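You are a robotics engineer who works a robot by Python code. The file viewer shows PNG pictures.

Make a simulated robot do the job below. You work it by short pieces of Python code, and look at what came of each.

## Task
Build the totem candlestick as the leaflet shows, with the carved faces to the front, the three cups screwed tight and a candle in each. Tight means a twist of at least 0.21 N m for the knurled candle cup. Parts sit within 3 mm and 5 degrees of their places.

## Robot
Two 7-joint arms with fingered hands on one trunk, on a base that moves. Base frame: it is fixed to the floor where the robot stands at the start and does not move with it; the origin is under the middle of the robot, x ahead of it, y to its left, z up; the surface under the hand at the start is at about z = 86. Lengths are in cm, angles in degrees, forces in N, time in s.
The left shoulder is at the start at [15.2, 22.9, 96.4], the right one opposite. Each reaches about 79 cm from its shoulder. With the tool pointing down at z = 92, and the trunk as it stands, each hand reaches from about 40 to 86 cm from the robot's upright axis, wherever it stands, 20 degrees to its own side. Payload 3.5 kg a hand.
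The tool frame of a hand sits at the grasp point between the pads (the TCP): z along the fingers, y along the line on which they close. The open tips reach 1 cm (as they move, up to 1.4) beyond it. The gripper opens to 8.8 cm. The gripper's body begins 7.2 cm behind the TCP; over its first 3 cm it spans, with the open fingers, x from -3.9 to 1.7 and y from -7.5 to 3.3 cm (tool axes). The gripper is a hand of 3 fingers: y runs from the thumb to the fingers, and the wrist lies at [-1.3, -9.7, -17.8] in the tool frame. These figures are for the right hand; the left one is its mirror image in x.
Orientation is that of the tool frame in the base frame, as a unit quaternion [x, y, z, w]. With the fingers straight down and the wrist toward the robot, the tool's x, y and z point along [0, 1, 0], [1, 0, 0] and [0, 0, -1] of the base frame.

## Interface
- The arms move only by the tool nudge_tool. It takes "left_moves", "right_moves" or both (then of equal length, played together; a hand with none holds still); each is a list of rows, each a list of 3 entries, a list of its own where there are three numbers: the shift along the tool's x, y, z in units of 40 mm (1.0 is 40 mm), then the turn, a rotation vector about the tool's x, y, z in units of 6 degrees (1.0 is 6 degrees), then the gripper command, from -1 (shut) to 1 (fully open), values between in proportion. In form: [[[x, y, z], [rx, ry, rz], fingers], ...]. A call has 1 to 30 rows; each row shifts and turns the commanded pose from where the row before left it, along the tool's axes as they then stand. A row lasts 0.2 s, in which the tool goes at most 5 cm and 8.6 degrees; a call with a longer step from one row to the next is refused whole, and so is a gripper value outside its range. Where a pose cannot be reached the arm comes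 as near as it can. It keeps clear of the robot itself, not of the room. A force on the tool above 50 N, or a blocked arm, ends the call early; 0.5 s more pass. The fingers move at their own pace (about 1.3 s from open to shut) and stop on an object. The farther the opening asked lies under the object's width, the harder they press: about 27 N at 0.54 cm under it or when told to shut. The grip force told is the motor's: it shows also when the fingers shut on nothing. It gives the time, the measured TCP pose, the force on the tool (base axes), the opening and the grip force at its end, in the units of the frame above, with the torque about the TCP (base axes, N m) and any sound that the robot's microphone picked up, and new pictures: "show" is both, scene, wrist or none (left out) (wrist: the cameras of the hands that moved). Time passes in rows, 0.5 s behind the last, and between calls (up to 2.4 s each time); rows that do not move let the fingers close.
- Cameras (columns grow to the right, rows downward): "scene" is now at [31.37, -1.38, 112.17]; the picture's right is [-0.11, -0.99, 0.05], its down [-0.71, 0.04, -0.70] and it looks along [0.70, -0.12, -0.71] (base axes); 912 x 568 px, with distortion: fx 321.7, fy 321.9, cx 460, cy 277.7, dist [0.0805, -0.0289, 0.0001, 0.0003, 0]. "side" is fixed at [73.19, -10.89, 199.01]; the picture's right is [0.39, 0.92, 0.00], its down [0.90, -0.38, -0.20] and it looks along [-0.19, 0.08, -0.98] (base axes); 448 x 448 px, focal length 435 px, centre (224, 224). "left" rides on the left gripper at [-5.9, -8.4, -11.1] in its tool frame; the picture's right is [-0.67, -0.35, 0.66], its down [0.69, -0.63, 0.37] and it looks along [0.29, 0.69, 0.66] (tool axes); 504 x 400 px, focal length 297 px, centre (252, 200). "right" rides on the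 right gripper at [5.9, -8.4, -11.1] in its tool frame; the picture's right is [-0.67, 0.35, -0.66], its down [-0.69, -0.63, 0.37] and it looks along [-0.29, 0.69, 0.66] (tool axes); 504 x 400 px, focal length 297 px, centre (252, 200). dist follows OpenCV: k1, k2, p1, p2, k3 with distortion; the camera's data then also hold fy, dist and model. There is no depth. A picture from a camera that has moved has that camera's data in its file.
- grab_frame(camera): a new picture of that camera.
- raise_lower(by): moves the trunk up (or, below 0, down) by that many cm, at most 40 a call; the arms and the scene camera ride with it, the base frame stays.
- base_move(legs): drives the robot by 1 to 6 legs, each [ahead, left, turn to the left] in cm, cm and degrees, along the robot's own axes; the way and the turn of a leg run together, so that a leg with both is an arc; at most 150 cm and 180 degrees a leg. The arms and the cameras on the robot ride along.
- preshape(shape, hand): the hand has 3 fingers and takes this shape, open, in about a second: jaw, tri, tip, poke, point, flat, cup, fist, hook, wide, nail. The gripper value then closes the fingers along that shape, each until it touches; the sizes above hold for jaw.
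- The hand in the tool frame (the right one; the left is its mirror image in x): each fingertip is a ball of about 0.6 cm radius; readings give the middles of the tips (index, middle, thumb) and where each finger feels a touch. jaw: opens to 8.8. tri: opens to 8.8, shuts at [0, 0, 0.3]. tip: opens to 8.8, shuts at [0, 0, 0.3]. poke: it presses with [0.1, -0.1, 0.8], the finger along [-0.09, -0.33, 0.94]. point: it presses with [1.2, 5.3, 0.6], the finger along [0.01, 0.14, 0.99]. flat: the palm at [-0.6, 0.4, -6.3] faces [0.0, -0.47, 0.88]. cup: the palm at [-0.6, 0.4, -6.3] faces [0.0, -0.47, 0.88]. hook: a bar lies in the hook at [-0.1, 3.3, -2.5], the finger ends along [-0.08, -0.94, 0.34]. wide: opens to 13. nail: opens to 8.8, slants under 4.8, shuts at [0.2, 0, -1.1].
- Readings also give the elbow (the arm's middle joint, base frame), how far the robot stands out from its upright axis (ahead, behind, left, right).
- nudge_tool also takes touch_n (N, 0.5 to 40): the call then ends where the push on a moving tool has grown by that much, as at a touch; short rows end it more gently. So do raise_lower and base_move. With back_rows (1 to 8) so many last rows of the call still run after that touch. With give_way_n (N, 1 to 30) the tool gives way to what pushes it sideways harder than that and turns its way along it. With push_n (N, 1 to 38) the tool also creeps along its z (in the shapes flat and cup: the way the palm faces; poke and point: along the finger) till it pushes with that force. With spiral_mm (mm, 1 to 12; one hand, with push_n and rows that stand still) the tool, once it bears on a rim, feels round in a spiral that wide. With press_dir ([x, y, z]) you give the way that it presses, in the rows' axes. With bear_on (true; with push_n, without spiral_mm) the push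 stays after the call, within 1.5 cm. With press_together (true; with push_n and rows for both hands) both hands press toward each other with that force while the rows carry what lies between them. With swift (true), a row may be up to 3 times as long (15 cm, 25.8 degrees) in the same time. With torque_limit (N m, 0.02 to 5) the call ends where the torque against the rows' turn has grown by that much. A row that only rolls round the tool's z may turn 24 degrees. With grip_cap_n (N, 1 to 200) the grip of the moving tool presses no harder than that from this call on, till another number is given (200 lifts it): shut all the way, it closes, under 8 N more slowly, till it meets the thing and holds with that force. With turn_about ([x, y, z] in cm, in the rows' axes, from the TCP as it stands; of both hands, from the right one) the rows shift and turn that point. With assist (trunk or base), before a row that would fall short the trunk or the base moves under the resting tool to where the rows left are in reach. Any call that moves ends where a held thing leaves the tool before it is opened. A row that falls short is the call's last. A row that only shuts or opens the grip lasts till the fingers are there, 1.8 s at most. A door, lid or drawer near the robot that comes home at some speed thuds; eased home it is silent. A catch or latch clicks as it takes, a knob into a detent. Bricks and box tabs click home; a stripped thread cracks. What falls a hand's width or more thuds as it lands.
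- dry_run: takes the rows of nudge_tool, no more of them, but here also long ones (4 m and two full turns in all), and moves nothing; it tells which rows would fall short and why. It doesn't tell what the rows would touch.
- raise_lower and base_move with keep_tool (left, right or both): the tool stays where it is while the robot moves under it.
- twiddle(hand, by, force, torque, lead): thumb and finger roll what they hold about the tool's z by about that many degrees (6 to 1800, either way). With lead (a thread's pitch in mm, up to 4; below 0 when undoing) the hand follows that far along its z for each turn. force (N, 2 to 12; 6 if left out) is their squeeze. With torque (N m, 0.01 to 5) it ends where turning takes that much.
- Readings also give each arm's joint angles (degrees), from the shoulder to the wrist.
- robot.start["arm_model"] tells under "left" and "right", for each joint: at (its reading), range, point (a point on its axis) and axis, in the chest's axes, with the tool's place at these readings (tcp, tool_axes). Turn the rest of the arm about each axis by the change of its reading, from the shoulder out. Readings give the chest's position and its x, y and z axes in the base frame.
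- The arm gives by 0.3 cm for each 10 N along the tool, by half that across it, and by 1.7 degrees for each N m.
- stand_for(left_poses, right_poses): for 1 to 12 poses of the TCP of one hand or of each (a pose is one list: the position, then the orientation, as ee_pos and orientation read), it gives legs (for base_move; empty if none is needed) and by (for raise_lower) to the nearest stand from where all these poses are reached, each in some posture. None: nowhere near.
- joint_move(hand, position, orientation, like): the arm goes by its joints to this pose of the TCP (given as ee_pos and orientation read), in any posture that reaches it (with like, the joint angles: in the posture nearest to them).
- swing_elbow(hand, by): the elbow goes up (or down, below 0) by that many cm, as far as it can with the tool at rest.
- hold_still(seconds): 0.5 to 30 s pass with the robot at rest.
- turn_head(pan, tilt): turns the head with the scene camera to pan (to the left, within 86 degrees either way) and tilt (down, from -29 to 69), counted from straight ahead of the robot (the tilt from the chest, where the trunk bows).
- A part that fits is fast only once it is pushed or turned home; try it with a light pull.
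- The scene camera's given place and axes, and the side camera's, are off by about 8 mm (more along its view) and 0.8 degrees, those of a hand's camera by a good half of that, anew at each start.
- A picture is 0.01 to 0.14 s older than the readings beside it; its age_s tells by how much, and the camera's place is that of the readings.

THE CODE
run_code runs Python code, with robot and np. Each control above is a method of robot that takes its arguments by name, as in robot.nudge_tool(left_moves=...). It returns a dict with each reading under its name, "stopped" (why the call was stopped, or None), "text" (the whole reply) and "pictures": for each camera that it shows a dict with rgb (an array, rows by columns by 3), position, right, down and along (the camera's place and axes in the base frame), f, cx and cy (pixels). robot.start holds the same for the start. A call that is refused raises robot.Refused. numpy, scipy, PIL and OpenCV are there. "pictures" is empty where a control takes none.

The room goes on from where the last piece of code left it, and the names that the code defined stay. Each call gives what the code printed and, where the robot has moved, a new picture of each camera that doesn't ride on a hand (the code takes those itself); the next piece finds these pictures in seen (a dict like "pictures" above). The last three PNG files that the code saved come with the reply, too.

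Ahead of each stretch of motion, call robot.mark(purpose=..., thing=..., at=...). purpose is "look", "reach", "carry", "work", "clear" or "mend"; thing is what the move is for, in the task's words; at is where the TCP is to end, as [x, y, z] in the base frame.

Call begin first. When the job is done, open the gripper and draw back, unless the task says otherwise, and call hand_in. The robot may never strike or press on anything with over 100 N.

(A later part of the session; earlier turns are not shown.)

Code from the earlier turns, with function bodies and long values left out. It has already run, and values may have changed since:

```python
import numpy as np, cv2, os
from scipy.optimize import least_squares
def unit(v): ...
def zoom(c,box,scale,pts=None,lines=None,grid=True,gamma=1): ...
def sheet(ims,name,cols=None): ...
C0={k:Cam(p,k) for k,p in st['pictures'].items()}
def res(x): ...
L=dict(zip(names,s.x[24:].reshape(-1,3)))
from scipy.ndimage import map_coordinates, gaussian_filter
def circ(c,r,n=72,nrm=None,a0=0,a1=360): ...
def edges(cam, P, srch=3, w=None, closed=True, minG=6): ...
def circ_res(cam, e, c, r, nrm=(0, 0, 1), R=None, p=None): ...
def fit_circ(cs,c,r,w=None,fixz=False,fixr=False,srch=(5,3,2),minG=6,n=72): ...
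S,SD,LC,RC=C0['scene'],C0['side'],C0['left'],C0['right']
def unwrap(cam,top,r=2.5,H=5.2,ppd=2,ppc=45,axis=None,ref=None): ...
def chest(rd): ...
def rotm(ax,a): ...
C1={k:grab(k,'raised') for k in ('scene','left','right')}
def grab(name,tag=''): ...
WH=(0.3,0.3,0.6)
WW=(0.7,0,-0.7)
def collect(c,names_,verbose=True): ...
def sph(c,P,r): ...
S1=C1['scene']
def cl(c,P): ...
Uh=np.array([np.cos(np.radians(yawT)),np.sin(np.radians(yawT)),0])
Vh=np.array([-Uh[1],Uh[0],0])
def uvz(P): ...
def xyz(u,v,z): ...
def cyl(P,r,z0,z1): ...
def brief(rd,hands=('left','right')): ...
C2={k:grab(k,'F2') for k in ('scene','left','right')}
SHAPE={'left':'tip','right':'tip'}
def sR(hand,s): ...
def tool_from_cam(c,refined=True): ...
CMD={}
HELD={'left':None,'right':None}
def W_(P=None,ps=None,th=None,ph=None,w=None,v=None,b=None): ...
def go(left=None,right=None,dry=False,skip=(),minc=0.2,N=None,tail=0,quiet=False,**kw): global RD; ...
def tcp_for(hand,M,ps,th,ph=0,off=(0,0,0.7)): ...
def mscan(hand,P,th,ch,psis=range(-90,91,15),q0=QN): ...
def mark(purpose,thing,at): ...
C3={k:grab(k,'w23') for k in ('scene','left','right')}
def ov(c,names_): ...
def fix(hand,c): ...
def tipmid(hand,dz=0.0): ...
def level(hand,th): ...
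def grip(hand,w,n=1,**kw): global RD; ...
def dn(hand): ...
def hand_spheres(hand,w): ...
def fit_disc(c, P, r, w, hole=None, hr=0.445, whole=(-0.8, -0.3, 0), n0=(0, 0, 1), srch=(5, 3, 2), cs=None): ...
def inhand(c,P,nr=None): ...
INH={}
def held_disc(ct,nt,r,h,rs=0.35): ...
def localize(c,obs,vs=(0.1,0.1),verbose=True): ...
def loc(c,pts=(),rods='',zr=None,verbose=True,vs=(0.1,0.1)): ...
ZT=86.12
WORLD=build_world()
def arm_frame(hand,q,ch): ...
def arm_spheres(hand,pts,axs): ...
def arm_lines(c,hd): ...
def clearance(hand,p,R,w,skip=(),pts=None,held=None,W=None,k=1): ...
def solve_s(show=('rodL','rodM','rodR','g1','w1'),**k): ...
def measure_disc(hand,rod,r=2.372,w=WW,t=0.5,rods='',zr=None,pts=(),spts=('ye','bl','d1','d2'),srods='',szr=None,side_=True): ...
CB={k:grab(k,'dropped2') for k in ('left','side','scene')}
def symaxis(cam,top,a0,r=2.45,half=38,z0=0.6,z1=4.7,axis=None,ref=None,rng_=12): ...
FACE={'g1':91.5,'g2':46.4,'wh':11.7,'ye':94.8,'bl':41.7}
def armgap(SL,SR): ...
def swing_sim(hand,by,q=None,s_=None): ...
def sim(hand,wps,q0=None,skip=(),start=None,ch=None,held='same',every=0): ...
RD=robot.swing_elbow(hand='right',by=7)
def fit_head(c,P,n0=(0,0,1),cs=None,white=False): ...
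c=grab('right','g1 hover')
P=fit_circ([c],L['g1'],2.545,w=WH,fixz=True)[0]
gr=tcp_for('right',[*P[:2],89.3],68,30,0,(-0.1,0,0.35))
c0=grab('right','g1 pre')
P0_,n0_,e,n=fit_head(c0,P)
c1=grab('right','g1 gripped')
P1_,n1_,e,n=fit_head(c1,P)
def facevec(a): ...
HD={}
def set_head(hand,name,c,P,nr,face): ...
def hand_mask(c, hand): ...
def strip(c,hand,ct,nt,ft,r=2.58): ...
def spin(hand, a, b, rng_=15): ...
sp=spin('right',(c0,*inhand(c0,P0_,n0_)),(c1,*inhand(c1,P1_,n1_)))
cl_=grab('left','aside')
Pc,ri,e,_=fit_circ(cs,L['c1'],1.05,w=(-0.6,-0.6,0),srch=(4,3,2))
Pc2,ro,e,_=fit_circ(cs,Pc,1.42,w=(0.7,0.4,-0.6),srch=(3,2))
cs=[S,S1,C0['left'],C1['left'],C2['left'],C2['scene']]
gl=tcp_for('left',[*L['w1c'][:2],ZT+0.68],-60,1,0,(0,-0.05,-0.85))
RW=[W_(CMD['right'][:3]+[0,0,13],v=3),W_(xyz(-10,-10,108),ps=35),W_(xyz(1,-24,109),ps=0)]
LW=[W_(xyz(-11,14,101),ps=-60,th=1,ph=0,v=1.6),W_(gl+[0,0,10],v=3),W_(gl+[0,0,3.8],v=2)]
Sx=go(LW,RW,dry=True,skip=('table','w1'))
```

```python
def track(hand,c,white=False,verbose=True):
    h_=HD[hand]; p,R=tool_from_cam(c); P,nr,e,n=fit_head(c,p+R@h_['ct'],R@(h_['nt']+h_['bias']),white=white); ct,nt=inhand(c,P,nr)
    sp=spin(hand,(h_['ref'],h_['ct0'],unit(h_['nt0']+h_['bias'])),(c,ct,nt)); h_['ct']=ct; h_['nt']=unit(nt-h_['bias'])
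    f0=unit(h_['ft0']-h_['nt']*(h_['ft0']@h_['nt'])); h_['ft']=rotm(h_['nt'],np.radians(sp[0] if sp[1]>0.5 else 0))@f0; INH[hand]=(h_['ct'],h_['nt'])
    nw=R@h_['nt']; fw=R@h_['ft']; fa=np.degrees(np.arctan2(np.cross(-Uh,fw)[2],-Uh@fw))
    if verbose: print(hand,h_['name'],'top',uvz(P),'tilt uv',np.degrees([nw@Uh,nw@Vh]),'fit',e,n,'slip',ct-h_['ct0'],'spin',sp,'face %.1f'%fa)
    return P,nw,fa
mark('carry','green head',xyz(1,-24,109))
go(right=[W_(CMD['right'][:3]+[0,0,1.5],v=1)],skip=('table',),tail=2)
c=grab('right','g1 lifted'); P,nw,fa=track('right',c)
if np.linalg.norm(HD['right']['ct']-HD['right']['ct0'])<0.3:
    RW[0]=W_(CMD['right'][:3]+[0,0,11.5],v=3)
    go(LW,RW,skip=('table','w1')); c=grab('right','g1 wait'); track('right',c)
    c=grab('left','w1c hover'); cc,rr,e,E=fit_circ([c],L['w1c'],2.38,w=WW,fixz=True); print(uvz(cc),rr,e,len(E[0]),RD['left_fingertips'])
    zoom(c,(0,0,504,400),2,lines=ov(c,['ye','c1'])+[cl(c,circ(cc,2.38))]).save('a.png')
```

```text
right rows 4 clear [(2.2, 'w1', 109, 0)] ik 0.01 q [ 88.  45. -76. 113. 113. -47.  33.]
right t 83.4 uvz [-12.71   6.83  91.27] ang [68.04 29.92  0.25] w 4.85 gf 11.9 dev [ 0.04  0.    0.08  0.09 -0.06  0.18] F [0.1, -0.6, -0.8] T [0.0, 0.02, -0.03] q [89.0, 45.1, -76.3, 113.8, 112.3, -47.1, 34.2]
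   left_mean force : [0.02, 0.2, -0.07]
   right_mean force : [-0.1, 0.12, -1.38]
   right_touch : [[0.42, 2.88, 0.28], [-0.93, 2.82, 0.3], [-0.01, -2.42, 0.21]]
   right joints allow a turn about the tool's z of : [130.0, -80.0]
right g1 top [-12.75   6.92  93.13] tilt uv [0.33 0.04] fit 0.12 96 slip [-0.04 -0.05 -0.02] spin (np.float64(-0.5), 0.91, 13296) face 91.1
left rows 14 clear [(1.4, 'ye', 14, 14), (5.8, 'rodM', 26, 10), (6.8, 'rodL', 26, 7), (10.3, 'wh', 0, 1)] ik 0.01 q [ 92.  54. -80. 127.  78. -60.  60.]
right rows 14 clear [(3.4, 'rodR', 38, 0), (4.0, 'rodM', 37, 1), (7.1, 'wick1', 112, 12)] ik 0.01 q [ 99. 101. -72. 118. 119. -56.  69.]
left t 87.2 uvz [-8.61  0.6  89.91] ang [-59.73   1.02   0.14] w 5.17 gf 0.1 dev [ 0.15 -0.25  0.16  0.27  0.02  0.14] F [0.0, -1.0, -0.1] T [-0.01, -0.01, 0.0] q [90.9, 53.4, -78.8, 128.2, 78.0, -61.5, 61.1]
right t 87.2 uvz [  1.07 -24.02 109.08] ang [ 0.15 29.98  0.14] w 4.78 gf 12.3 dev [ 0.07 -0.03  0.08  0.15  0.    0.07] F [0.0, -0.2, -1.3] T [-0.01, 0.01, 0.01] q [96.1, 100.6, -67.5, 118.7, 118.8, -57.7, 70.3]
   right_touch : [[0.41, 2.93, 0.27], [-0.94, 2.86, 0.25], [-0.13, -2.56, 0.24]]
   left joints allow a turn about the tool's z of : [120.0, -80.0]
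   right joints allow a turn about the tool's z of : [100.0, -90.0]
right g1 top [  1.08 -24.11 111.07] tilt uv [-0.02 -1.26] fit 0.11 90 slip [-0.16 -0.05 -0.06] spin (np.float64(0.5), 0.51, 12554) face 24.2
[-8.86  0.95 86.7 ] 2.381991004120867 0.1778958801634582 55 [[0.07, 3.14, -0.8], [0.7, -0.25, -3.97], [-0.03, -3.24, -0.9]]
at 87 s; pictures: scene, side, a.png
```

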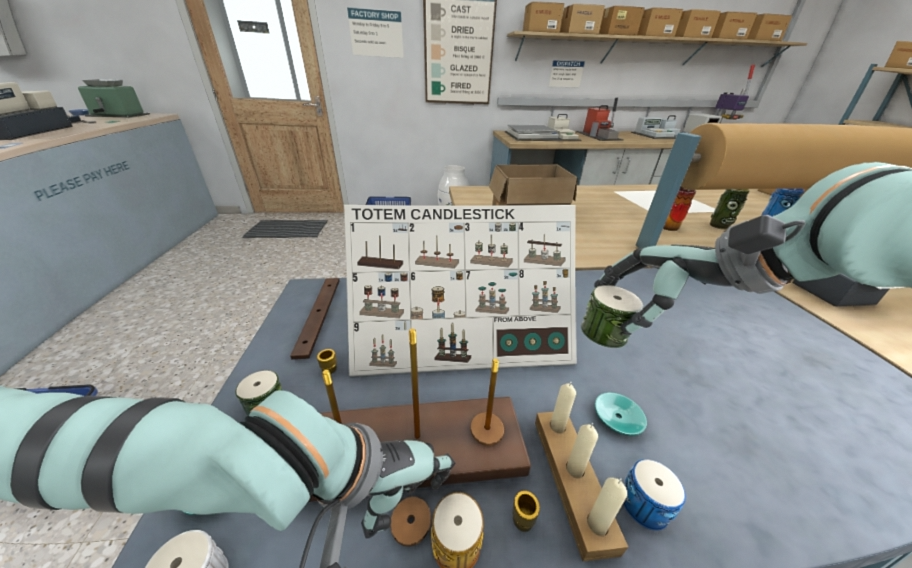

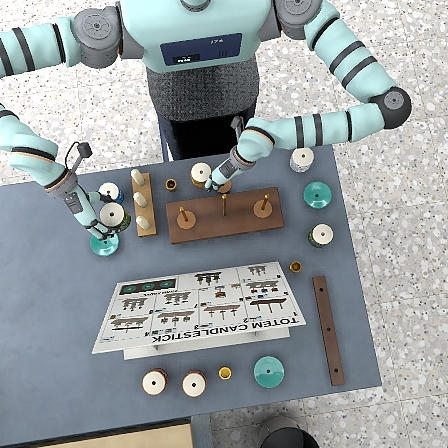

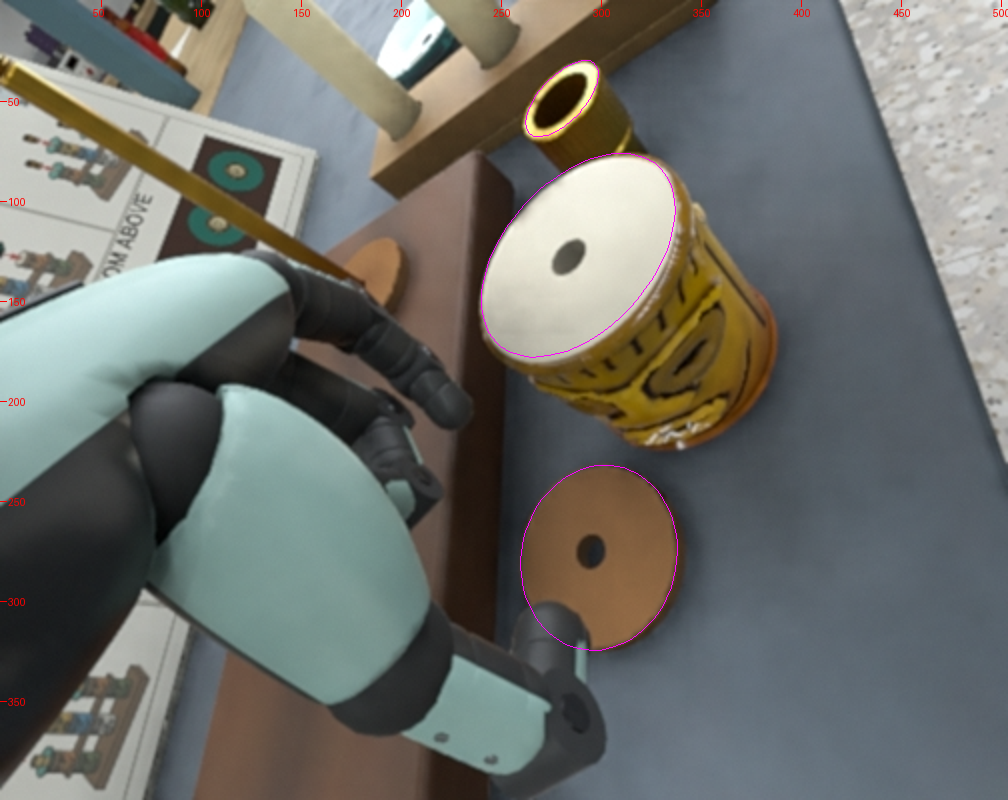

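```python
L['c1']=np.array([38.3,-11.51,89.76]); WORLD['c1']=cyl(L['c1'],1.45,ZT,89.76)
fix('left',c); phL=level('left',1)
gl=tcp_for('left',[*cc[:2],ZT+0.68],-60,1,phL,tipmid('left')); print(gl,phL)
mark('mend','washer',gl)
go([W_(gl+[0,0,2.8],ps=-60,th=1,ph=phL,v=0.7),W_(gl+[0,0,0.25],v=0.7)],skip=('w1','table'),touch_n=3,minc=0)
if not RD['stopped']:
    RD=robot.nudge_tool(left_moves=[[[0,0,0],[0,0,0],5.3/4.4-1]]*6,push_n=4,press_dir=dn('left')); brief(RD,('left',))
    grip('left',0,n=1,grip_cap_n=3,push_n=4,press_dir=dn('left'))
    cg=grab('left','w1 gripped'); fix('left',cg); P,nr,e,n=fit_disc(cg,cc,2.372,WW,True); INH['left']=inhand(cg,P,nr); print(P,np.degrees(nr[:2]),e,n,INH['left'])
    zoom(cg,(170,170,340,380),4,gamma=0.6).save('a.png')
```

```text
left fix [-0.02 -0.14  0.04  0.48  0.05  0.14]
[42.71  1.45 85.95] -0.9135119638972863
left rows 6 clear [(0.5, 'base', 26, 6), (0.7, 'ye', 17, 5)] ik 0.01 q [ 85.  52. -80. 127.  70. -59.  60.]
left t 89.1 uvz [-8.75  0.78 86.13] ang [-60.31   0.66  -0.6 ] w 5.17 gf 0.0 dev [ 0.09 -0.12 -0.07 -0.31 -0.34  0.31] F [-0.8, -0.6, -0.3] T [0.0, 0.02, 0.01] q [84.9, 52.1, -80.2, 127.5, 69.9, -59.8, 60.5]
   right_touch : [[0.39, 2.86, 0.26], [-0.8, 2.77, 0.26], [-0.1, -2.47, 0.2]]
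   left joints allow a turn about the tool's z of : [280.0, -70.0]
t 90.4 stopped: None
left [42.78, 1.37, 85.94] [0.991, 0.135, -0.005, 0.006] F [0.8, 0.9, 4.8] T [0.12, 0.01, -0.04] w 5.16 gf 0.1 tips [[0.07, 3.14, -0.8], [0.7, -0.25, -3.97], [-0.03, -3.24, -0.9]] q [84.7, 51.8, -80.4, 127.1, 69.6, -59.8, 60.3]
   left_mean force : [0.28, 0.23, 2.42]
   left_touch : [None, None, [0.26, -2.98, -0.21]]
   right_mean force : [0.0, 0.15, -1.23]
   right_touch : [[0.42, 2.85, 0.33], [-0.83, 2.75, 0.25], [0.07, -2.62, 0.12]]
   left joints allow a turn about the tool's z of : [280.0, -70.0]
left t 92.0 stop: None pos [42.67, 1.35, 85.61] w 4.41 gf 2.7 F [-1.3, -0.2, 3.3] tips [[-0.03, 3.0, -1.06], [0.69, -0.24, -4.37], [0.04, -2.75, -1.12]]
   left_touch : [[0.11, 2.51, -0.94], None, [0.11, -2.28, -0.81]]
   right_touch : [[0.49, 2.9, 0.33], [-0.78, 2.79, 0.26], [0.04, -2.45, 0.15]]
left fix [-0.03 -0.04 -0.66 -0.16 -0.29  0.25]
[42.81  1.28 86.61] [ 1.15 -1.42] 0.12786552347320884 51 (array([ 0.07,  0.16, -1.08]), array([ 0.  ,  0.04, -1.  ]))
at 92 s; pictures: scene, side, a.png
```

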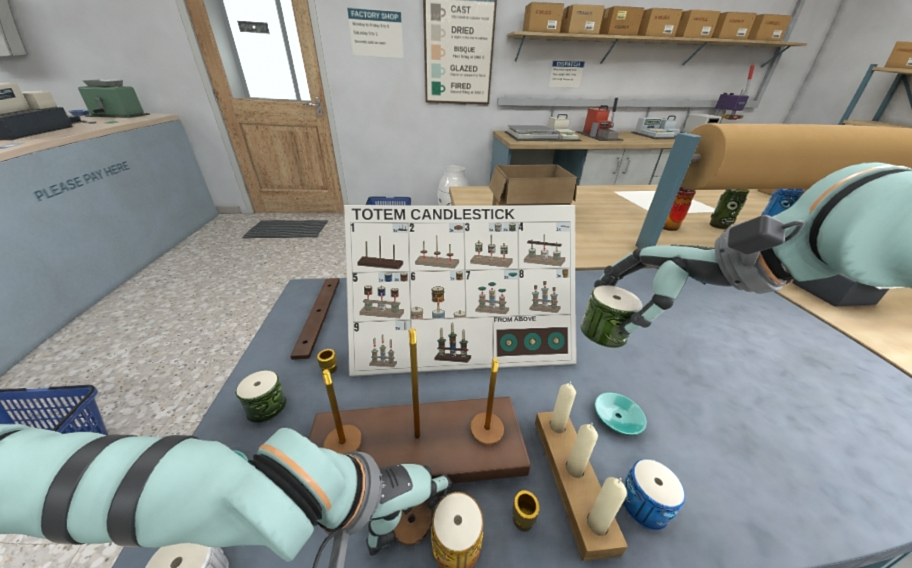

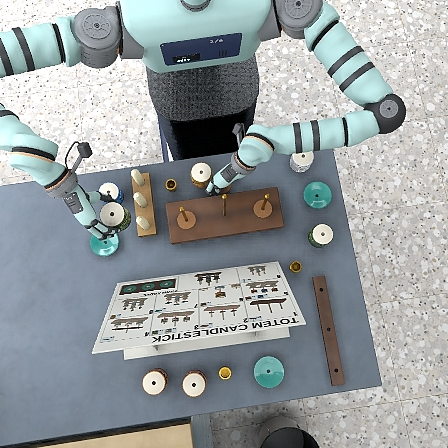

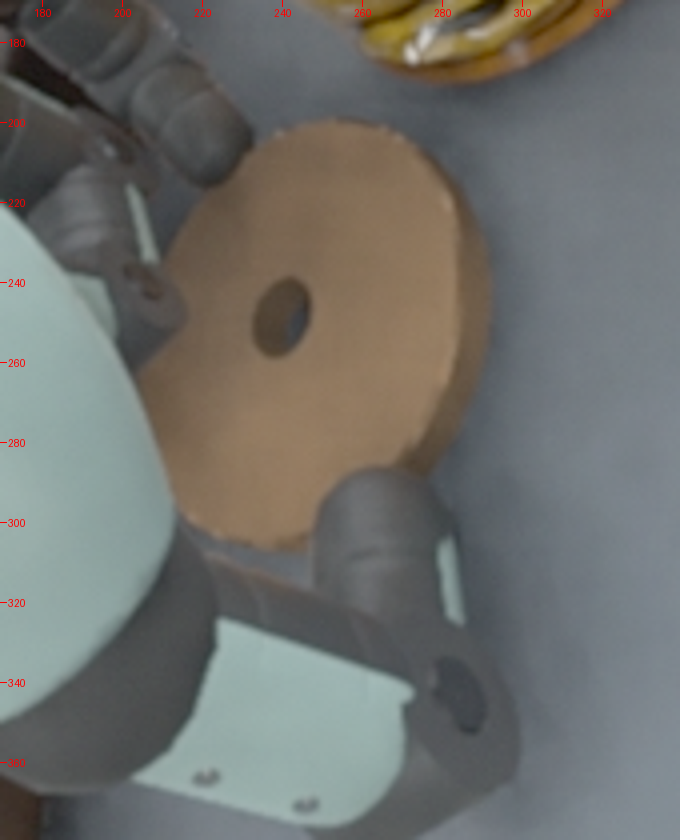

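```python
HELD['left']=held_disc(*INH['left'],2.37,0.55); WORLD.pop('w1'); ct,nt=INH['left']
def wp_part(hand,P,off,ps=None,th=None,ph=None,**k):
    s_=CMD[hand].copy()
    for i,v in((3,ps),(4,th),(5,ph)):
        if v is not None: s_[i]=v
    return W_(np.asarray(P,float)-sR(hand,s_)@off,ps=s_[3],th=s_[4],ph=s_[5],**k)
ob=ct-0.55*nt+[0,0,0.2]; u1=uvz(L['c1'])
LW=[W_(CMD['left'][:3]+[0,0,4.0],v=0.8,b=1.2),wp_part('left',xyz(-5.6,-1.0,90.6),ob,v=1.1,b=1.5),wp_part('left',xyz(-5.6,-9,90.7),ob,v=1.3,b=3),wp_part('left',xyz(u1[0],u1[1],90.7),ob,v=1.2,b=0.6),wp_part('left',xyz(u1[0],u1[1],90.3),ob,v=0.5)]
Sx=go(LW,dry=True,skip=('table',)); print(armgap(Sx['left'],[CMD['right']]*len(Sx['left'])))
```

```text
left rows 19 clear [(-0.2, 'ye', 3, 15), (0.1, 'base', 26, 0), (0.8, 'c1', 63, 19)] ik 0.02 q [ 98.  28. -80. 112.  76. -67.  73.]
every row is in reach
left fingertips at the last pose, as now bent (base frame): [[39.0, -14.1, 91.1], [38.8, -10.8, 94.3], [37.5, -8.8, 91.0]]
12.1
at 92 s; pictures: scene, side
```

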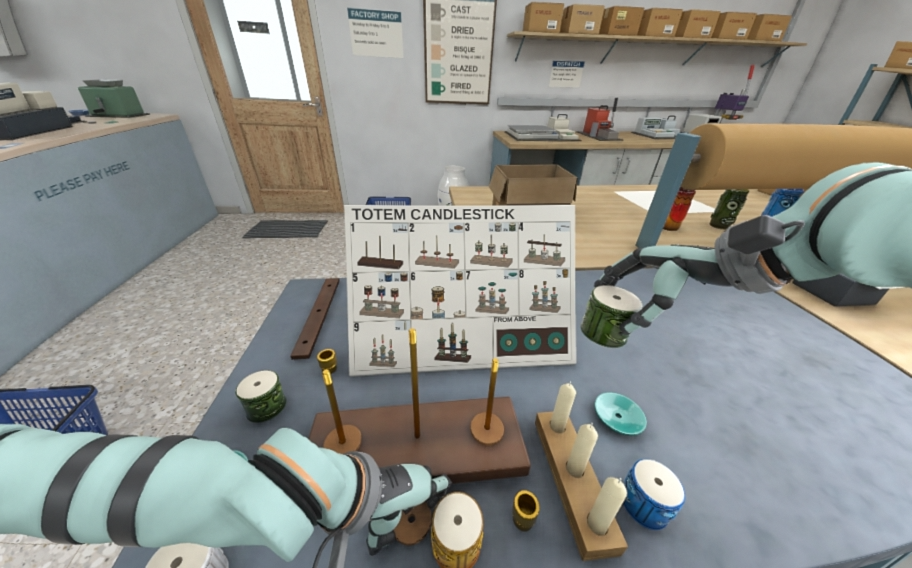

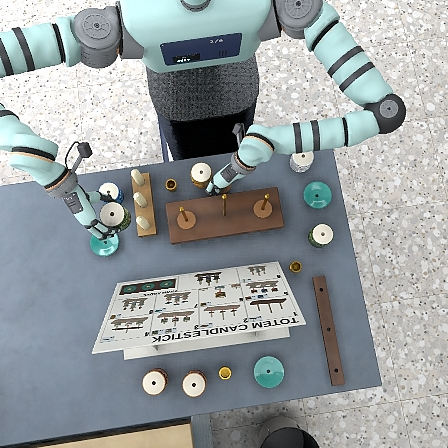

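```python
LW=[W_(CMD['left'][:3]+[0,0,4.6],v=0.8,b=1.2),wp_part('left',xyz(-5.4,-1.0,91.6),ob,v=1.1,b=1.5),wp_part('left',xyz(-5.6,-10.5,91.6),ob,ps=-48,v=1.3,b=3),wp_part('left',xyz(u1[0],u1[1],91.2),ob,ps=-35,v=1.1,b=0.6),wp_part('left',xyz(u1[0],u1[1],90.35),ob,ps=-35,v=0.5)]
Sx=go(LW,dry=True,skip=('table','base'))
mark('mend','washer',LW[-1]['P']); go(LW,skip=('table','base'),minc=0.4)
c=grab('left','over cup'); p,R=tool_from_cam(c); P,nr,e,n=fit_disc(c,p+R@ct,2.372,WW,True); print(uvz(P),np.degrees(nr[:2]),e,n,inhand(c,P,nr),u1)
zoom(c,(100,100,400,400),3,gamma=0.7).save('a.png')
```

```text
left rows 22 clear [(0.4, 'ye', 18, 0), (0.8, 'c1', 63, 22)] ik 0.02 q [104.  22. -84. 113.  76. -86. 112.]
every row is in reach
left fingertips at the last pose, as now bent (base frame): [[40.0, -13.6, 91.1], [38.5, -10.6, 94.4], [36.4, -9.3, 91.0]]
left rows 22 clear [(0.4, 'ye', 18, 0), (0.8, 'c1', 63, 22)] ik 0.02 q [104.  22. -84. 113.  76. -86. 112.]
STOPPED: stopped in row 21 (left hand): the held thing left the tool; the commanded pose is now the measured one
left t 96.5 uvz [ -8.3  -11.69  91.07] ang [-40.55   1.    -0.88] w 3.36 gf 0.0 dev [0. 0. 0. 0. 0. 0.] F [0.2, -0.4, 0.8] T [-0.01, 0.03, -0.02] q [102.0, 27.0, -81.4, 113.3, 75.8, -80.7, 99.8]
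   right_touch : [[0.45, 2.89, 0.35], [-0.84, 2.73, 0.43], [-0.16, -2.46, 0.19]]
   left joints allow a turn about the tool's z of : [140.0, -60.0]
   stopped in row 21 (left hand) : the held thing left the tool; the commanded pose is now the measured one
[ -7.52 -11.92  91.5 ] [ 2.82 -1.36] 0.6218715584476172 11 (array([ 0.43,  0.68, -0.41]), array([ 0.01,  0.06, -1.  ])) [ -9.97 -12.77  89.76]
at 97 s; pictures: scene, side, a.png
```

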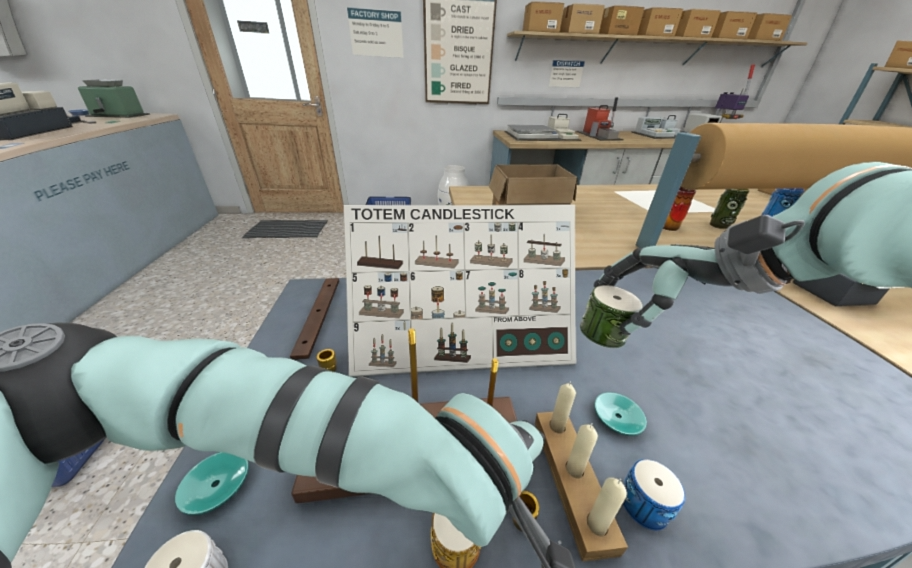

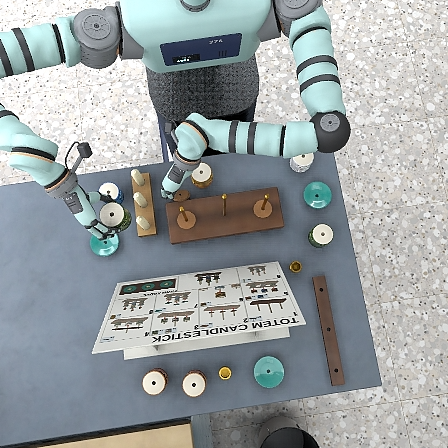

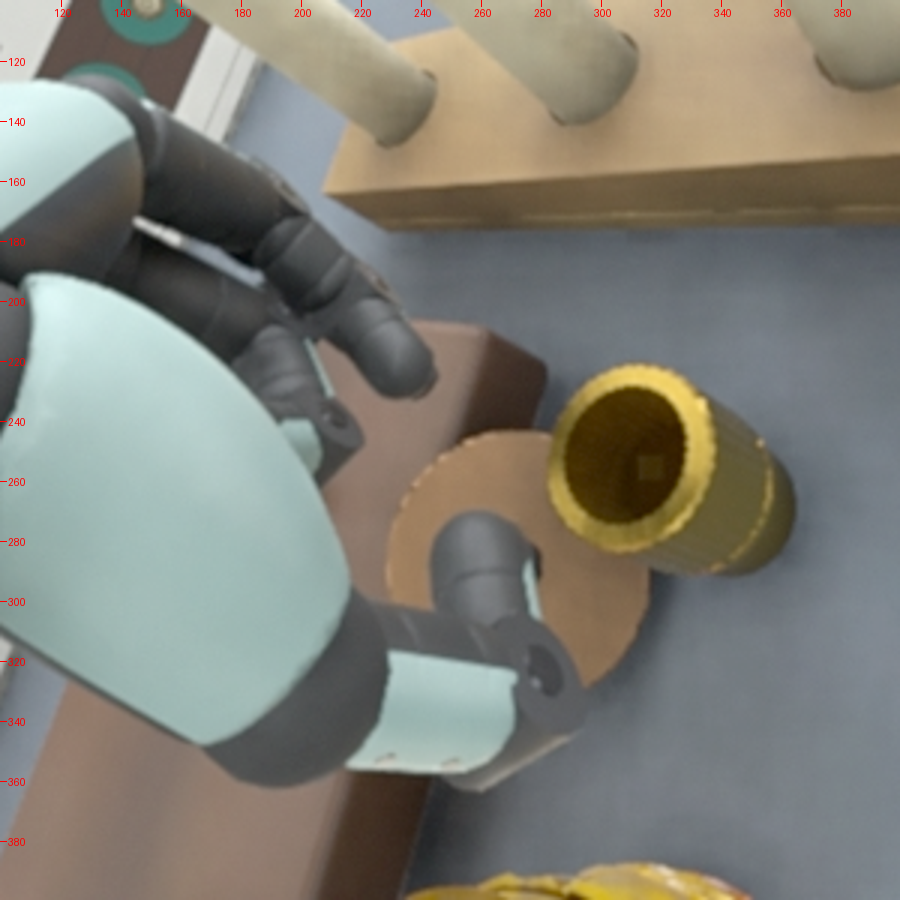

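```python
HELD['left']=None; CD=c; sd=grab('side','dropped3')
loc(CD,[],'',None)
print('cup',uvz(fit_circ([CD],L['c1'],1.07,w=(-0.6,-0.6,0),fixz=True)[0]),uvz(L['c1']))
best=[]
for be in(20,30,40):
    n0=unit(np.array([0,0,1.])*np.cos(np.radians(be))-Uh*np.sin(np.radians(be))); P=CD.onz((272,287),87.9)
    P,nr,e,n=fit_disc(CD,P,2.372,WW,False,n0=n0,srch=(6,4,3,2)); print(uvz(P),np.degrees(np.arcsin([nr@Uh,nr@Vh])),round(e,2),n); best.append((n,P,nr))
n,P,nr=max(best,key=lambda a:a[0])
sheet([zoom(CD,(205,220,345,360),6,lines=[cl(CD,circ(P,2.372,nrm=nr)),cl(CD,circ(P,0.445,nrm=nr))],gamma=0.7),zoom(sd,(155,165,215,225),14,lines=[cl(sd,circ(P,2.372,nrm=nr)),cl(sd,circ(P,0.445,nrm=nr))],gamma=0.7)],'a.png')
```

```text
left over cup dv [-0.02  0.01 -0.04  0.01  0.02 -0.01] n 6 rms 0.25
cup [ -9.97 -12.72  89.76] [ -9.97 -12.77  89.76]
[ -7.34 -10.67  88.25] [-33.27  -1.33] 0.17 39
[ -7.36 -10.67  88.27] [-32.26  -1.62] 0.19 41
[ -7.34 -10.67  88.25] [-33.21  -0.39] 0.18 42
at 98 s; pictures: a.png
```

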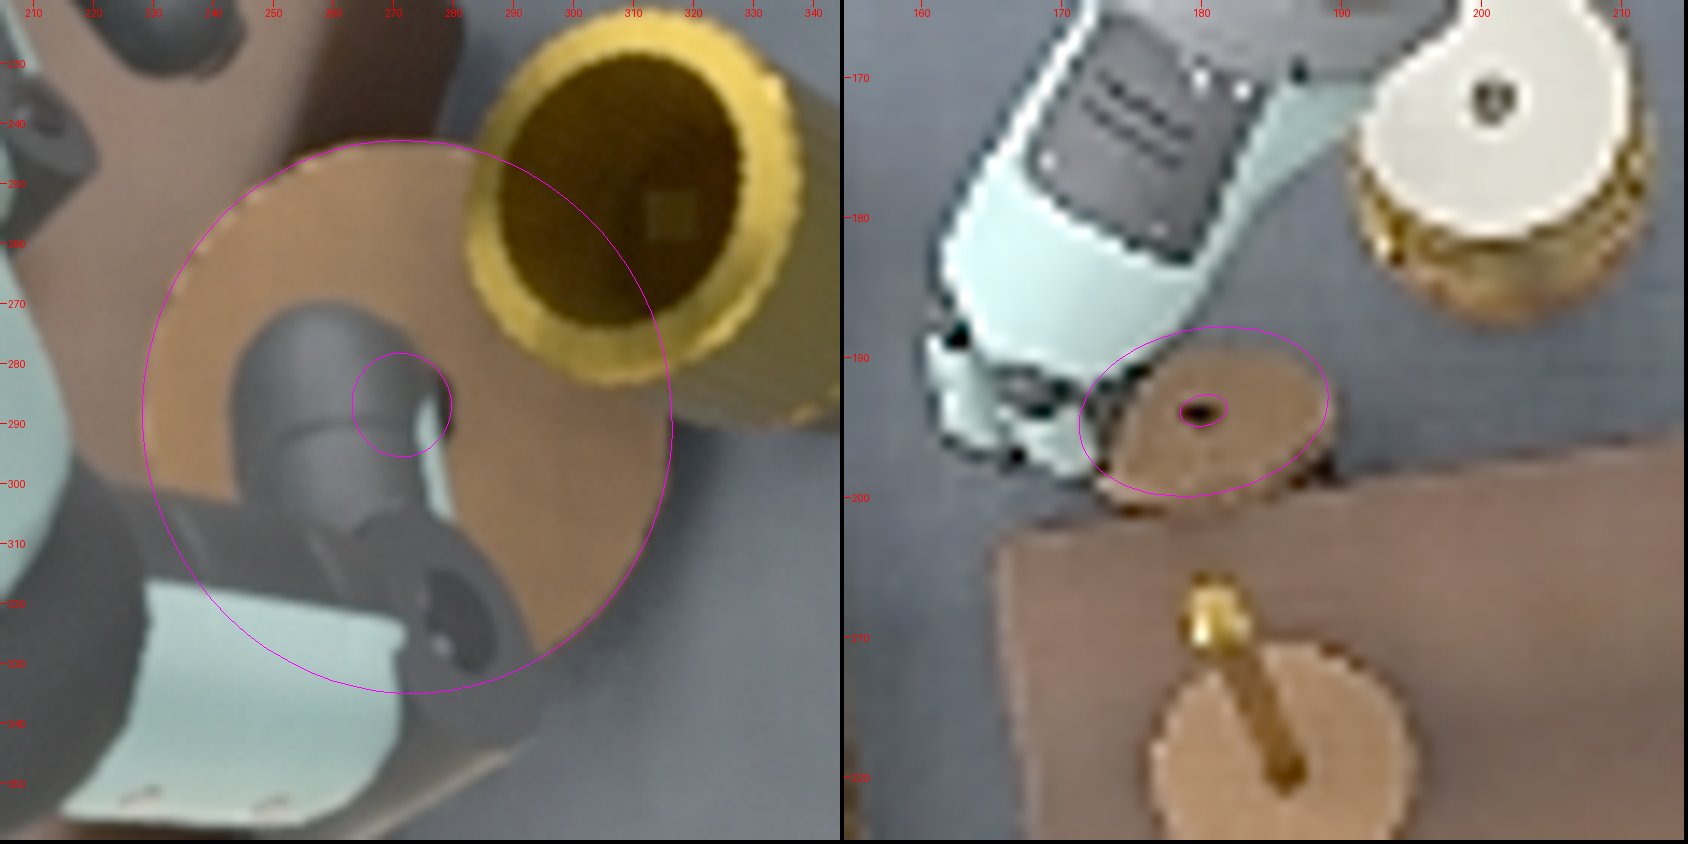

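```python
def lean_pose(x):
    n_=unit(np.array([0,0,1.])+Uh*np.tan(np.radians(x[2]))+Vh*np.tan(np.radians(x[3]))); be=np.arccos(n_[2])
    return xyz(x[0],x[1],ZT+2.372*np.sin(be)+0.55*np.cos(be)+x[4]),n_
x=np.array([-7.1,-10.8,-35,0,0.,2.372])
for sr in(4,3,2):
    P,nr=lean_pose(x); E=edges(CD,circ(P,x[5],120,nr),sr,WW); E2=edges(sd,circ(P,x[5],60,nr),1.5,WW)
    def f(x):
        P,nr=lean_pose(x); return np.r_[circ_res(CD,E,P,x[5],nr)/0.25,(sd.proj(P)-[179.8,194.0])/0.25,x[4]/0.06,(x[5]-2.375)/0.025]
    s=least_squares(f,x,loss='cauchy',f_scale=1.2); x=s.x
P,nr=lean_pose(x); print(x,uvz(P),np.median(np.abs(s.fun)),s.fun[-4:],len(E)); PWl,NWl=P,nr
sheet([zoom(CD,(205,220,345,360),6,lines=[cl(CD,circ(P,x[5],nrm=nr)),cl(CD,circ(P,0.445,nrm=nr))],gamma=0.7),zoom(sd,(155,165,215,225),14,lines=[cl(sd,circ(P,2.372,nrm=nr)),cl(sd,circ(P,0.445,nrm=nr))],gamma=0.7)],'a.png')
SHAPE['left']='tip'; M=P-0.3*nr
for ps in(-75,-82,-90):
    for th in(-8,-4,0): print(ps,th,clearance('left',tcp_for('left',M,ps,th,0,(0,0,0.35)),sR('left',[0,0,0,ps,th,0]),5.6,(),k=4))
SHAPE['left']='nail'; print(mscan('left',M,0,chest(RD)))
```

```text
[ -7.34 -10.67 -43.69  -1.48  -0.01   2.38] [ -7.34 -10.67  88.15] 0.5621859355450383 [ 1.65 -0.37 -0.09  0.27] 59
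-75 -8 [(0.2, 'base', 10), (0.5, 'ye', 6), (1.4, 'table', 10), (1.5, 'c1', 14)]
-75 -4 [(0.1, 'base', 10), (0.6, 'ye', 5), (1.4, 'table', 10), (1.6, 'c1', 14)]
-75 0 [(0.1, 'base', 11), (0.7, 'ye', 3), (1.4, 'table', 10), (1.7, 'c1', 14)]
-82 -8 [(0.6, 'base', 10), (0.6, 'ye', 6), (1.1, 'c1', 14), (1.4, 'table', 10)]
-82 -4 [(0.5, 'base', 10), (0.8, 'ye', 6), (1.2, 'c1', 14), (1.4, 'table', 10)]
-82 0 [(0.5, 'base', 11), (1.0, 'ye', 5), (1.4, 'c1', 14), (1.4, 'table', 10)]
-90 -8 [(0.7, 'c1', 14), (0.9, 'ye', 6), (1.0, 'base', 1), (1.4, 'table', 10)]
-90 -4 [(0.8, 'c1', 14), (0.9, 'base', 2), (1.2, 'ye', 6), (1.4, 'table', 10)]
-90 0 [(0.9, 'base', 2), (1.0, 'c1', 14), (1.2, 'rodM', 34), (1.4, 'table', 10)]
 -90:44(j4)  -75:38(j4)  -60:35(j4)  -45:33(j4)  -30:33(j4)  -15:35(j4)    0:22(j7)   15:13(j7)   30:11(j7)   45: 8(j7)   60: 1(j7)   75:  X      90:  X
at 98 s; pictures: a.png
```

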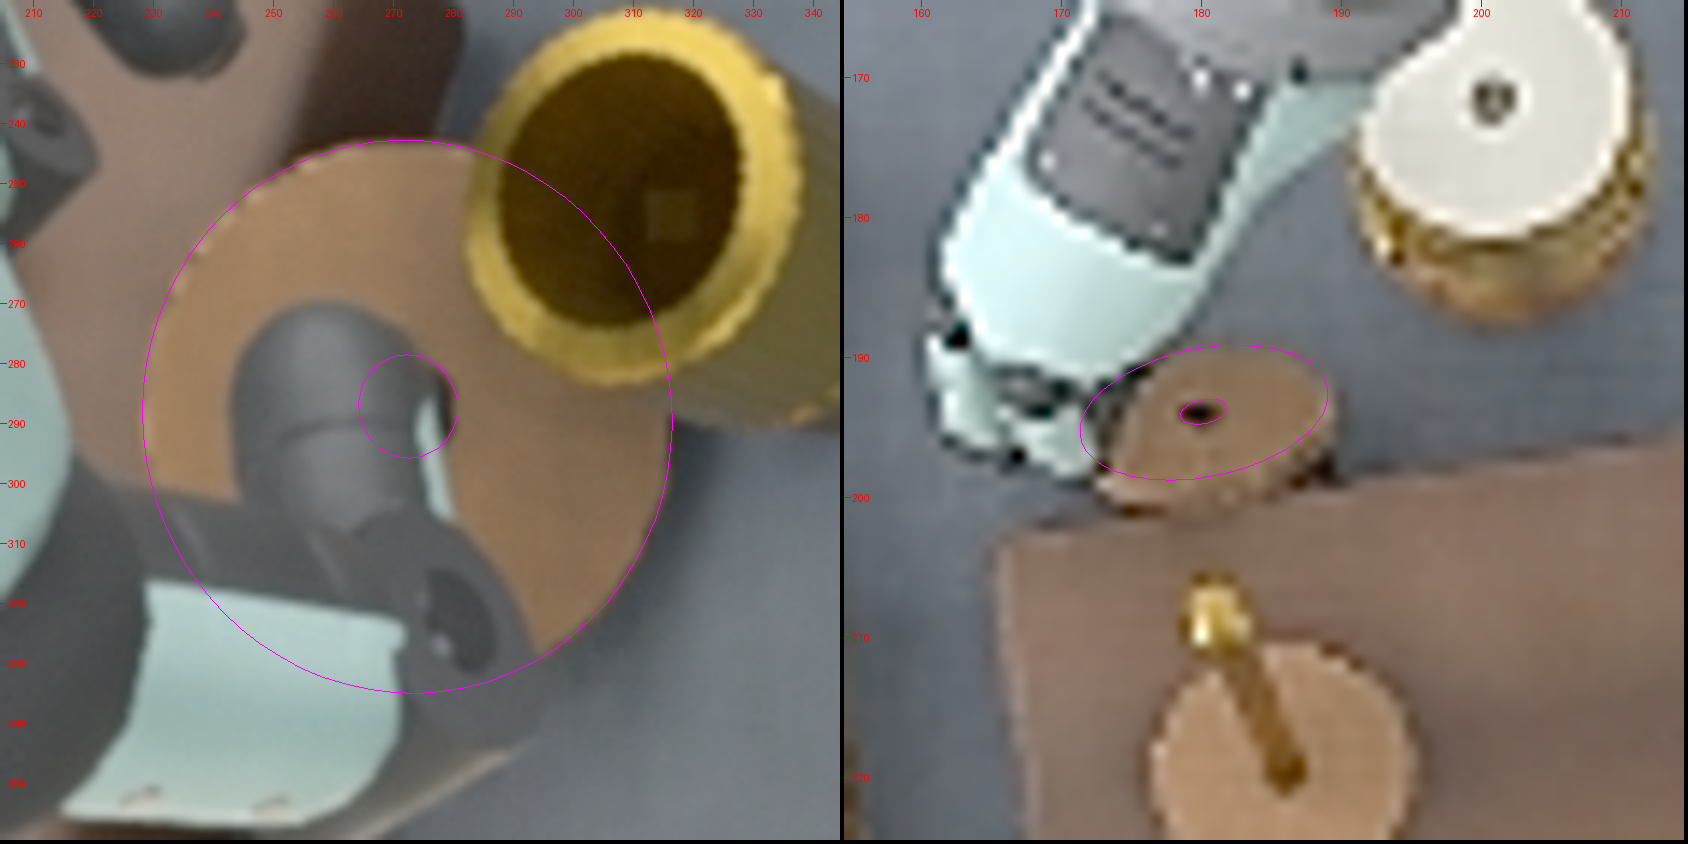

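```python
fix('left',CD); CMD['left'][6]=5.3; M=PWl-0.32*NWl
gl=tcp_for('left',M,-88,-7,0,(0,0,0.35)); mark('mend','washer',gl)
go([W_(CMD['left'][:3]+[0,0,1.5],ps=-50),W_(gl+[0,0,5],ps=-88,th=-7,ph=0)])
RD=robot.preshape(shape='tip',hand='left'); SHAPE['left']='tip'; CMD['left'][6]=8.8
go([W_(gl+[0,0,4],w=5.7,v=0.5),W_(gl+[0,0,2.4],v=1)],minc=-0.5)
c=grab('left','lean hover'); CE=c; fix('left',c)
P,nr,e,n=fit_disc(c,PWl,2.375,WW,True,n0=NWl); print(uvz(P),np.degrees(np.arctan2([nr@Uh,nr@Vh],nr[2])),round(e,2),n,RD['left_fingertips'])
zoom(c,(100,100,400,400),3,lines=[cl(c,circ(P,2.375,nrm=nr)),cl(c,circ(P,0.445,nrm=nr))],gamma=0.7).save('a.png')
```

```text
left fix [-0.07 -0.11 -0.02  0.08 -0.23  0.07]
left rows 8 clear [(1.3, 'ye', 3, 0)] ik 0.0 q [ 98.  33. -74. 106.  96. -61.  23.]
left t 100.3 uvz [ -7.01 -10.61  93.23] ang [-88.39  -7.19  -0.36] w 5.37 gf 0.0 dev [ 0.16  0.02 -0.04 -0.39 -0.19 -0.36] F [0.0, -0.2, -0.6] T [0.0, -0.01, -0.01] q [97.3, 33.9, -74.2, 107.2, 95.3, -60.5, 22.8]
   right_touch : [[0.41, 2.9, 0.21], [-0.83, 2.82, 0.45], [0.03, -2.53, 0.24]]
   left joints allow a turn about the tool's z of : [100.0, -100.0]
left rows 4 clear [(1.2, 'ye', 3, 4)] ik 0.01 q [ 95.  32. -76. 106.  92. -59.  22.]
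left t 102.8 uvz [ -7.01 -10.45  90.61] ang [-88.26  -7.04  -0.04] w 5.97 gf 2.2 dev [ 0.2   0.17 -0.06 -0.26 -0.04 -0.04] F [0.5, 0.2, 1.3] T [0.02, 0.02, 0.02] q [94.3, 32.9, -75.6, 106.7, 91.4, -59.0, 22.3]
   right_touch : [[0.41, 2.9, 0.29], [-0.82, 2.77, 0.38], [0.06, -2.45, 0.15]]
   left joints allow a turn about the tool's z of : [110.0, -100.0]
left fix [ 0.15  0.07 -0.17 -0.29 -0.11 -0.16]
[ -7.34 -10.69  88.09] [-42.94  -1.75] 0.11 75 [[0.03, 3.51, 0.39], [0.74, -0.27, -4.01], [-0.02, -3.67, 0.39]]
at 103 s; pictures: scene, side, a.png
```

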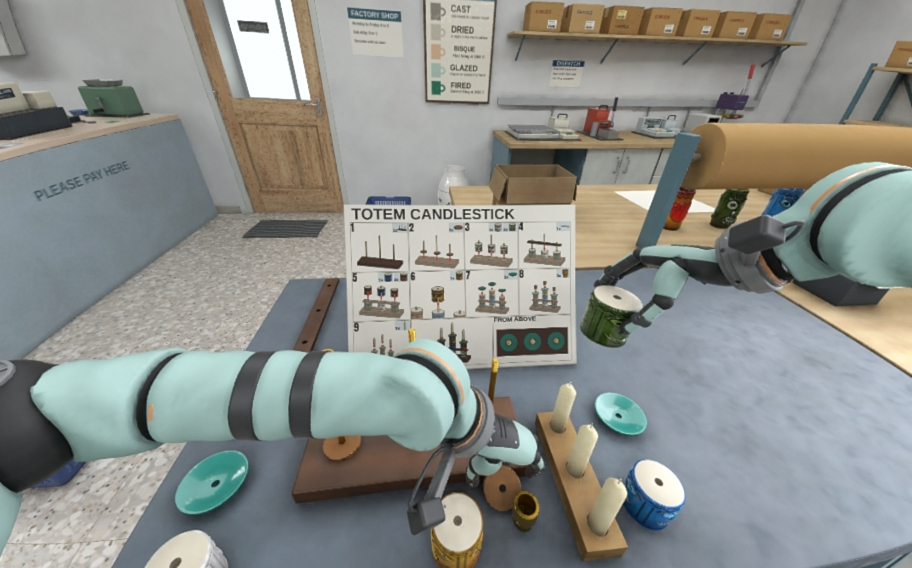

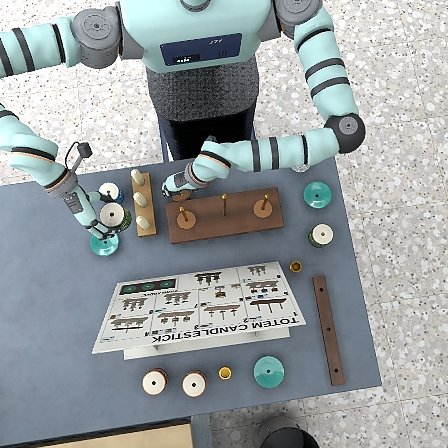

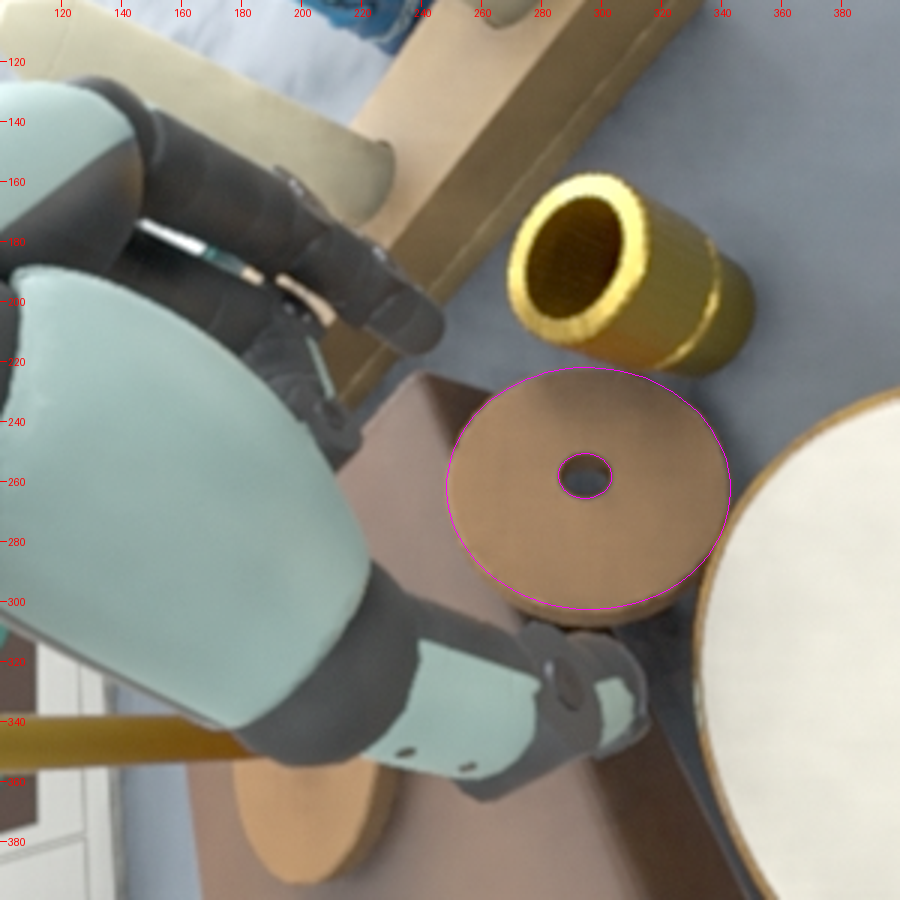

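```python
PWl,NWl=P,nr; M=P-0.3*nr; gl=tcp_for('left',M,-88,-7,0,tipmid('left'))
go([W_(gl+[0,0,1.6],ps=-88,th=-7,ph=0,v=0.7),W_(gl,v=0.7)],minc=0.2,touch_n=3)
c=grab('left','lean at'); P,nr,e,n=fit_disc(c,PWl,2.375,WW,True,n0=NWl); ct,nt=inhand(c,P,nr); err=ct-0.3*nt-tipmid('left'); print('mid-wall centre minus tips, tool axes',err,nt,RD['left_fingertips'])
zoom(c,(150,150,350,380),4,gamma=0.7).save('a.png')
```

```text
left rows 4 clear [(0.9, 'base', 10, 3), (1.1, 'ye', 4, 1)] ik 0.01 q [ 92.  31. -77. 105.  88. -58.  22.]
left t 104.1 uvz [ -7.11 -10.89  88.43] ang [-88.03  -6.82  -0.19] w 5.82 gf 0.0 dev [ 0.04 -0.14  0.17 -0.03  0.18 -0.19] F [0.5, -0.3, -0.1] T [-0.01, 0.02, 0.01] q [92.3, 31.4, -76.9, 106.0, 87.9, -58.0, 23.1]
   right_touch : [[0.4, 2.91, 0.24], [-0.78, 2.77, 0.35], [-0.12, -2.57, 0.29]]
   left joints allow a turn about the tool's z of : [120.0, -100.0]
mid-wall centre minus tips, tool axes [ 0.02 -0.13  0.2 ] [-0.6   0.01 -0.8 ] [[-0.01, 3.45, 0.41], [0.84, -0.3, -3.89], [0.1, -3.52, 0.31]]
at 104 s; pictures: scene, side, a.png
```

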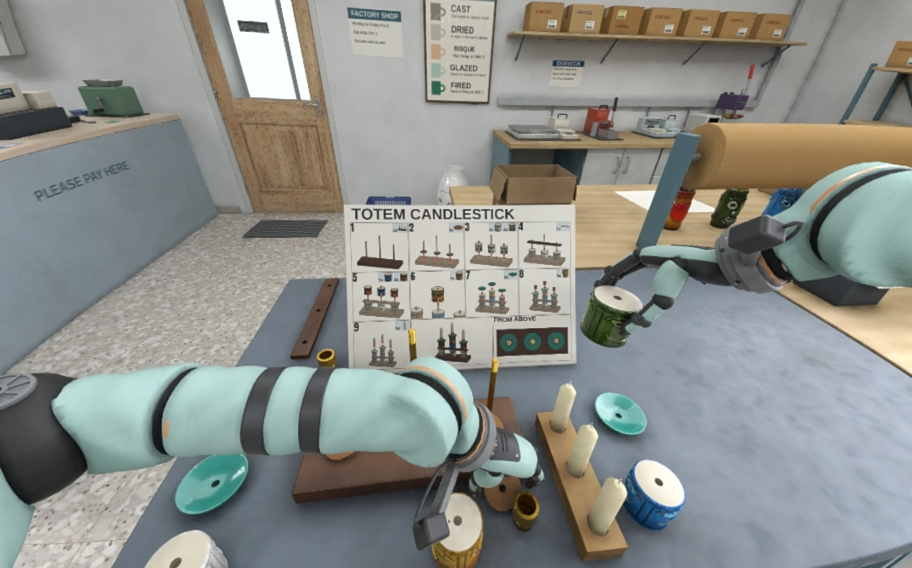

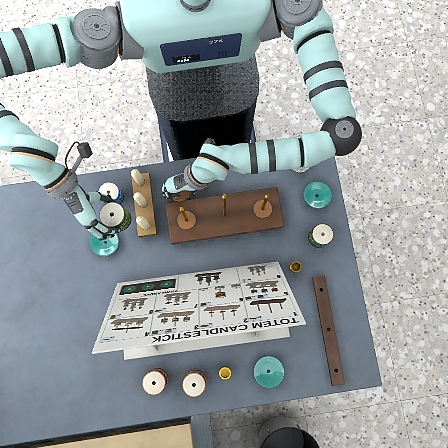

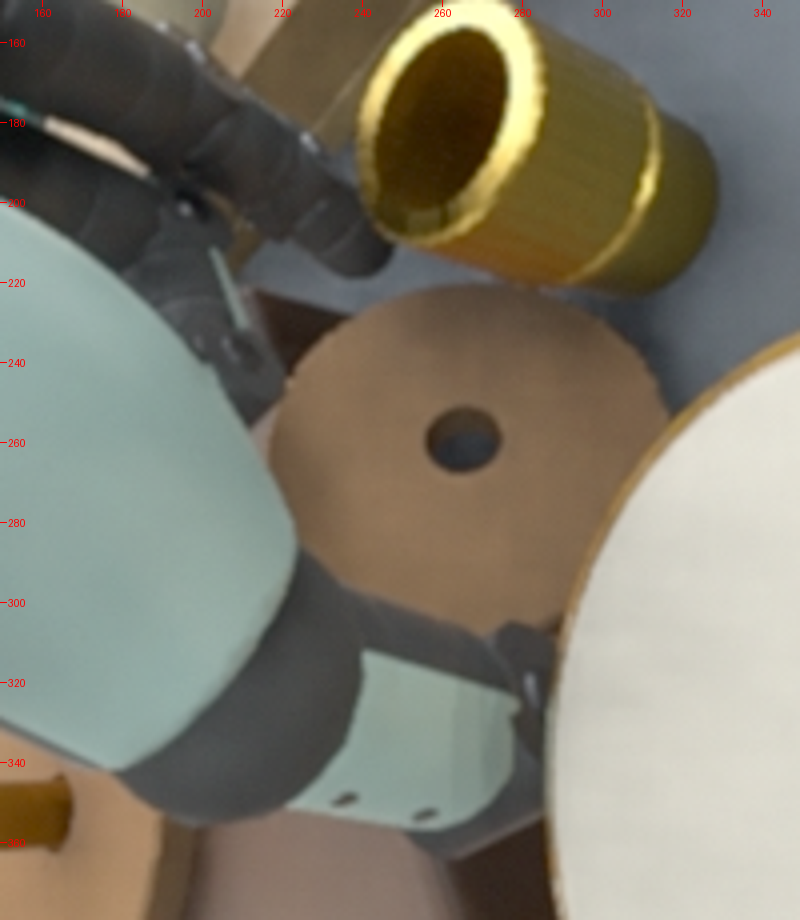

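```python
g_=5.7/4.4-1
RD=robot.nudge_tool(left_moves=[[[0.03/4,-0.1/4,0.25/4],[0,0,0],g_],[[0,0,0],[0,0,0],g_],[[0,0,0],[0,0,0],-1]],grip_cap_n=5); CMD['left'][6]=0; brief(RD,('left',))
cg=grab('left','lean gripped'); fix('left',cg); P,nr,e,n=fit_disc(cg,PWl,2.375,WW,True,n0=NWl); ct,nt=inhand(cg,P,nr); err=ct-0.28*nt-tipmid('left'); print('mid-wall minus tips',err,'along normal',err@nt,nt,e,n)
INH['left']=(ct,nt); zoom(cg,(150,150,350,380),4,gamma=0.7).save('a.png')
```

```text
t 106.0 stopped: None
left [41.58, -10.23, 88.36] [0.993, -0.106, 0.059, 0.008] F [0.4, -0.4, -0.3] T [0.0, -0.02, 0.05] w 4.3 gf 5.4 tips [[-0.11, 2.72, 0.23], [0.74, -0.27, -4.5], [-0.01, -2.97, 0.22]] q [91.9, 31.5, -77.0, 106.0, 87.6, -57.8, 22.9]
   left_mean force : [0.1, -0.12, -0.06]
   left_touch : [[0.1, 2.3, 0.34], None, [0.1, -2.46, 0.27]]
   right_mean force : [0.04, -0.14, -1.44]
   right_touch : [[0.41, 2.88, 0.3], [-0.78, 2.83, 0.3], [0.02, -2.51, 0.14]]
   left joints allow a turn about the tool's z of : [120.0, -100.0]
left fix [-0.17  0.12  0.05  0.13  0.23 -0.15]
mid-wall minus tips [ 0.1  -0.   -0.01] along normal -0.05436444569724238 [-0.61 -0.02 -0.8 ] 0.07906663943016305 51
at 106 s; pictures: scene, side, a.png
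```

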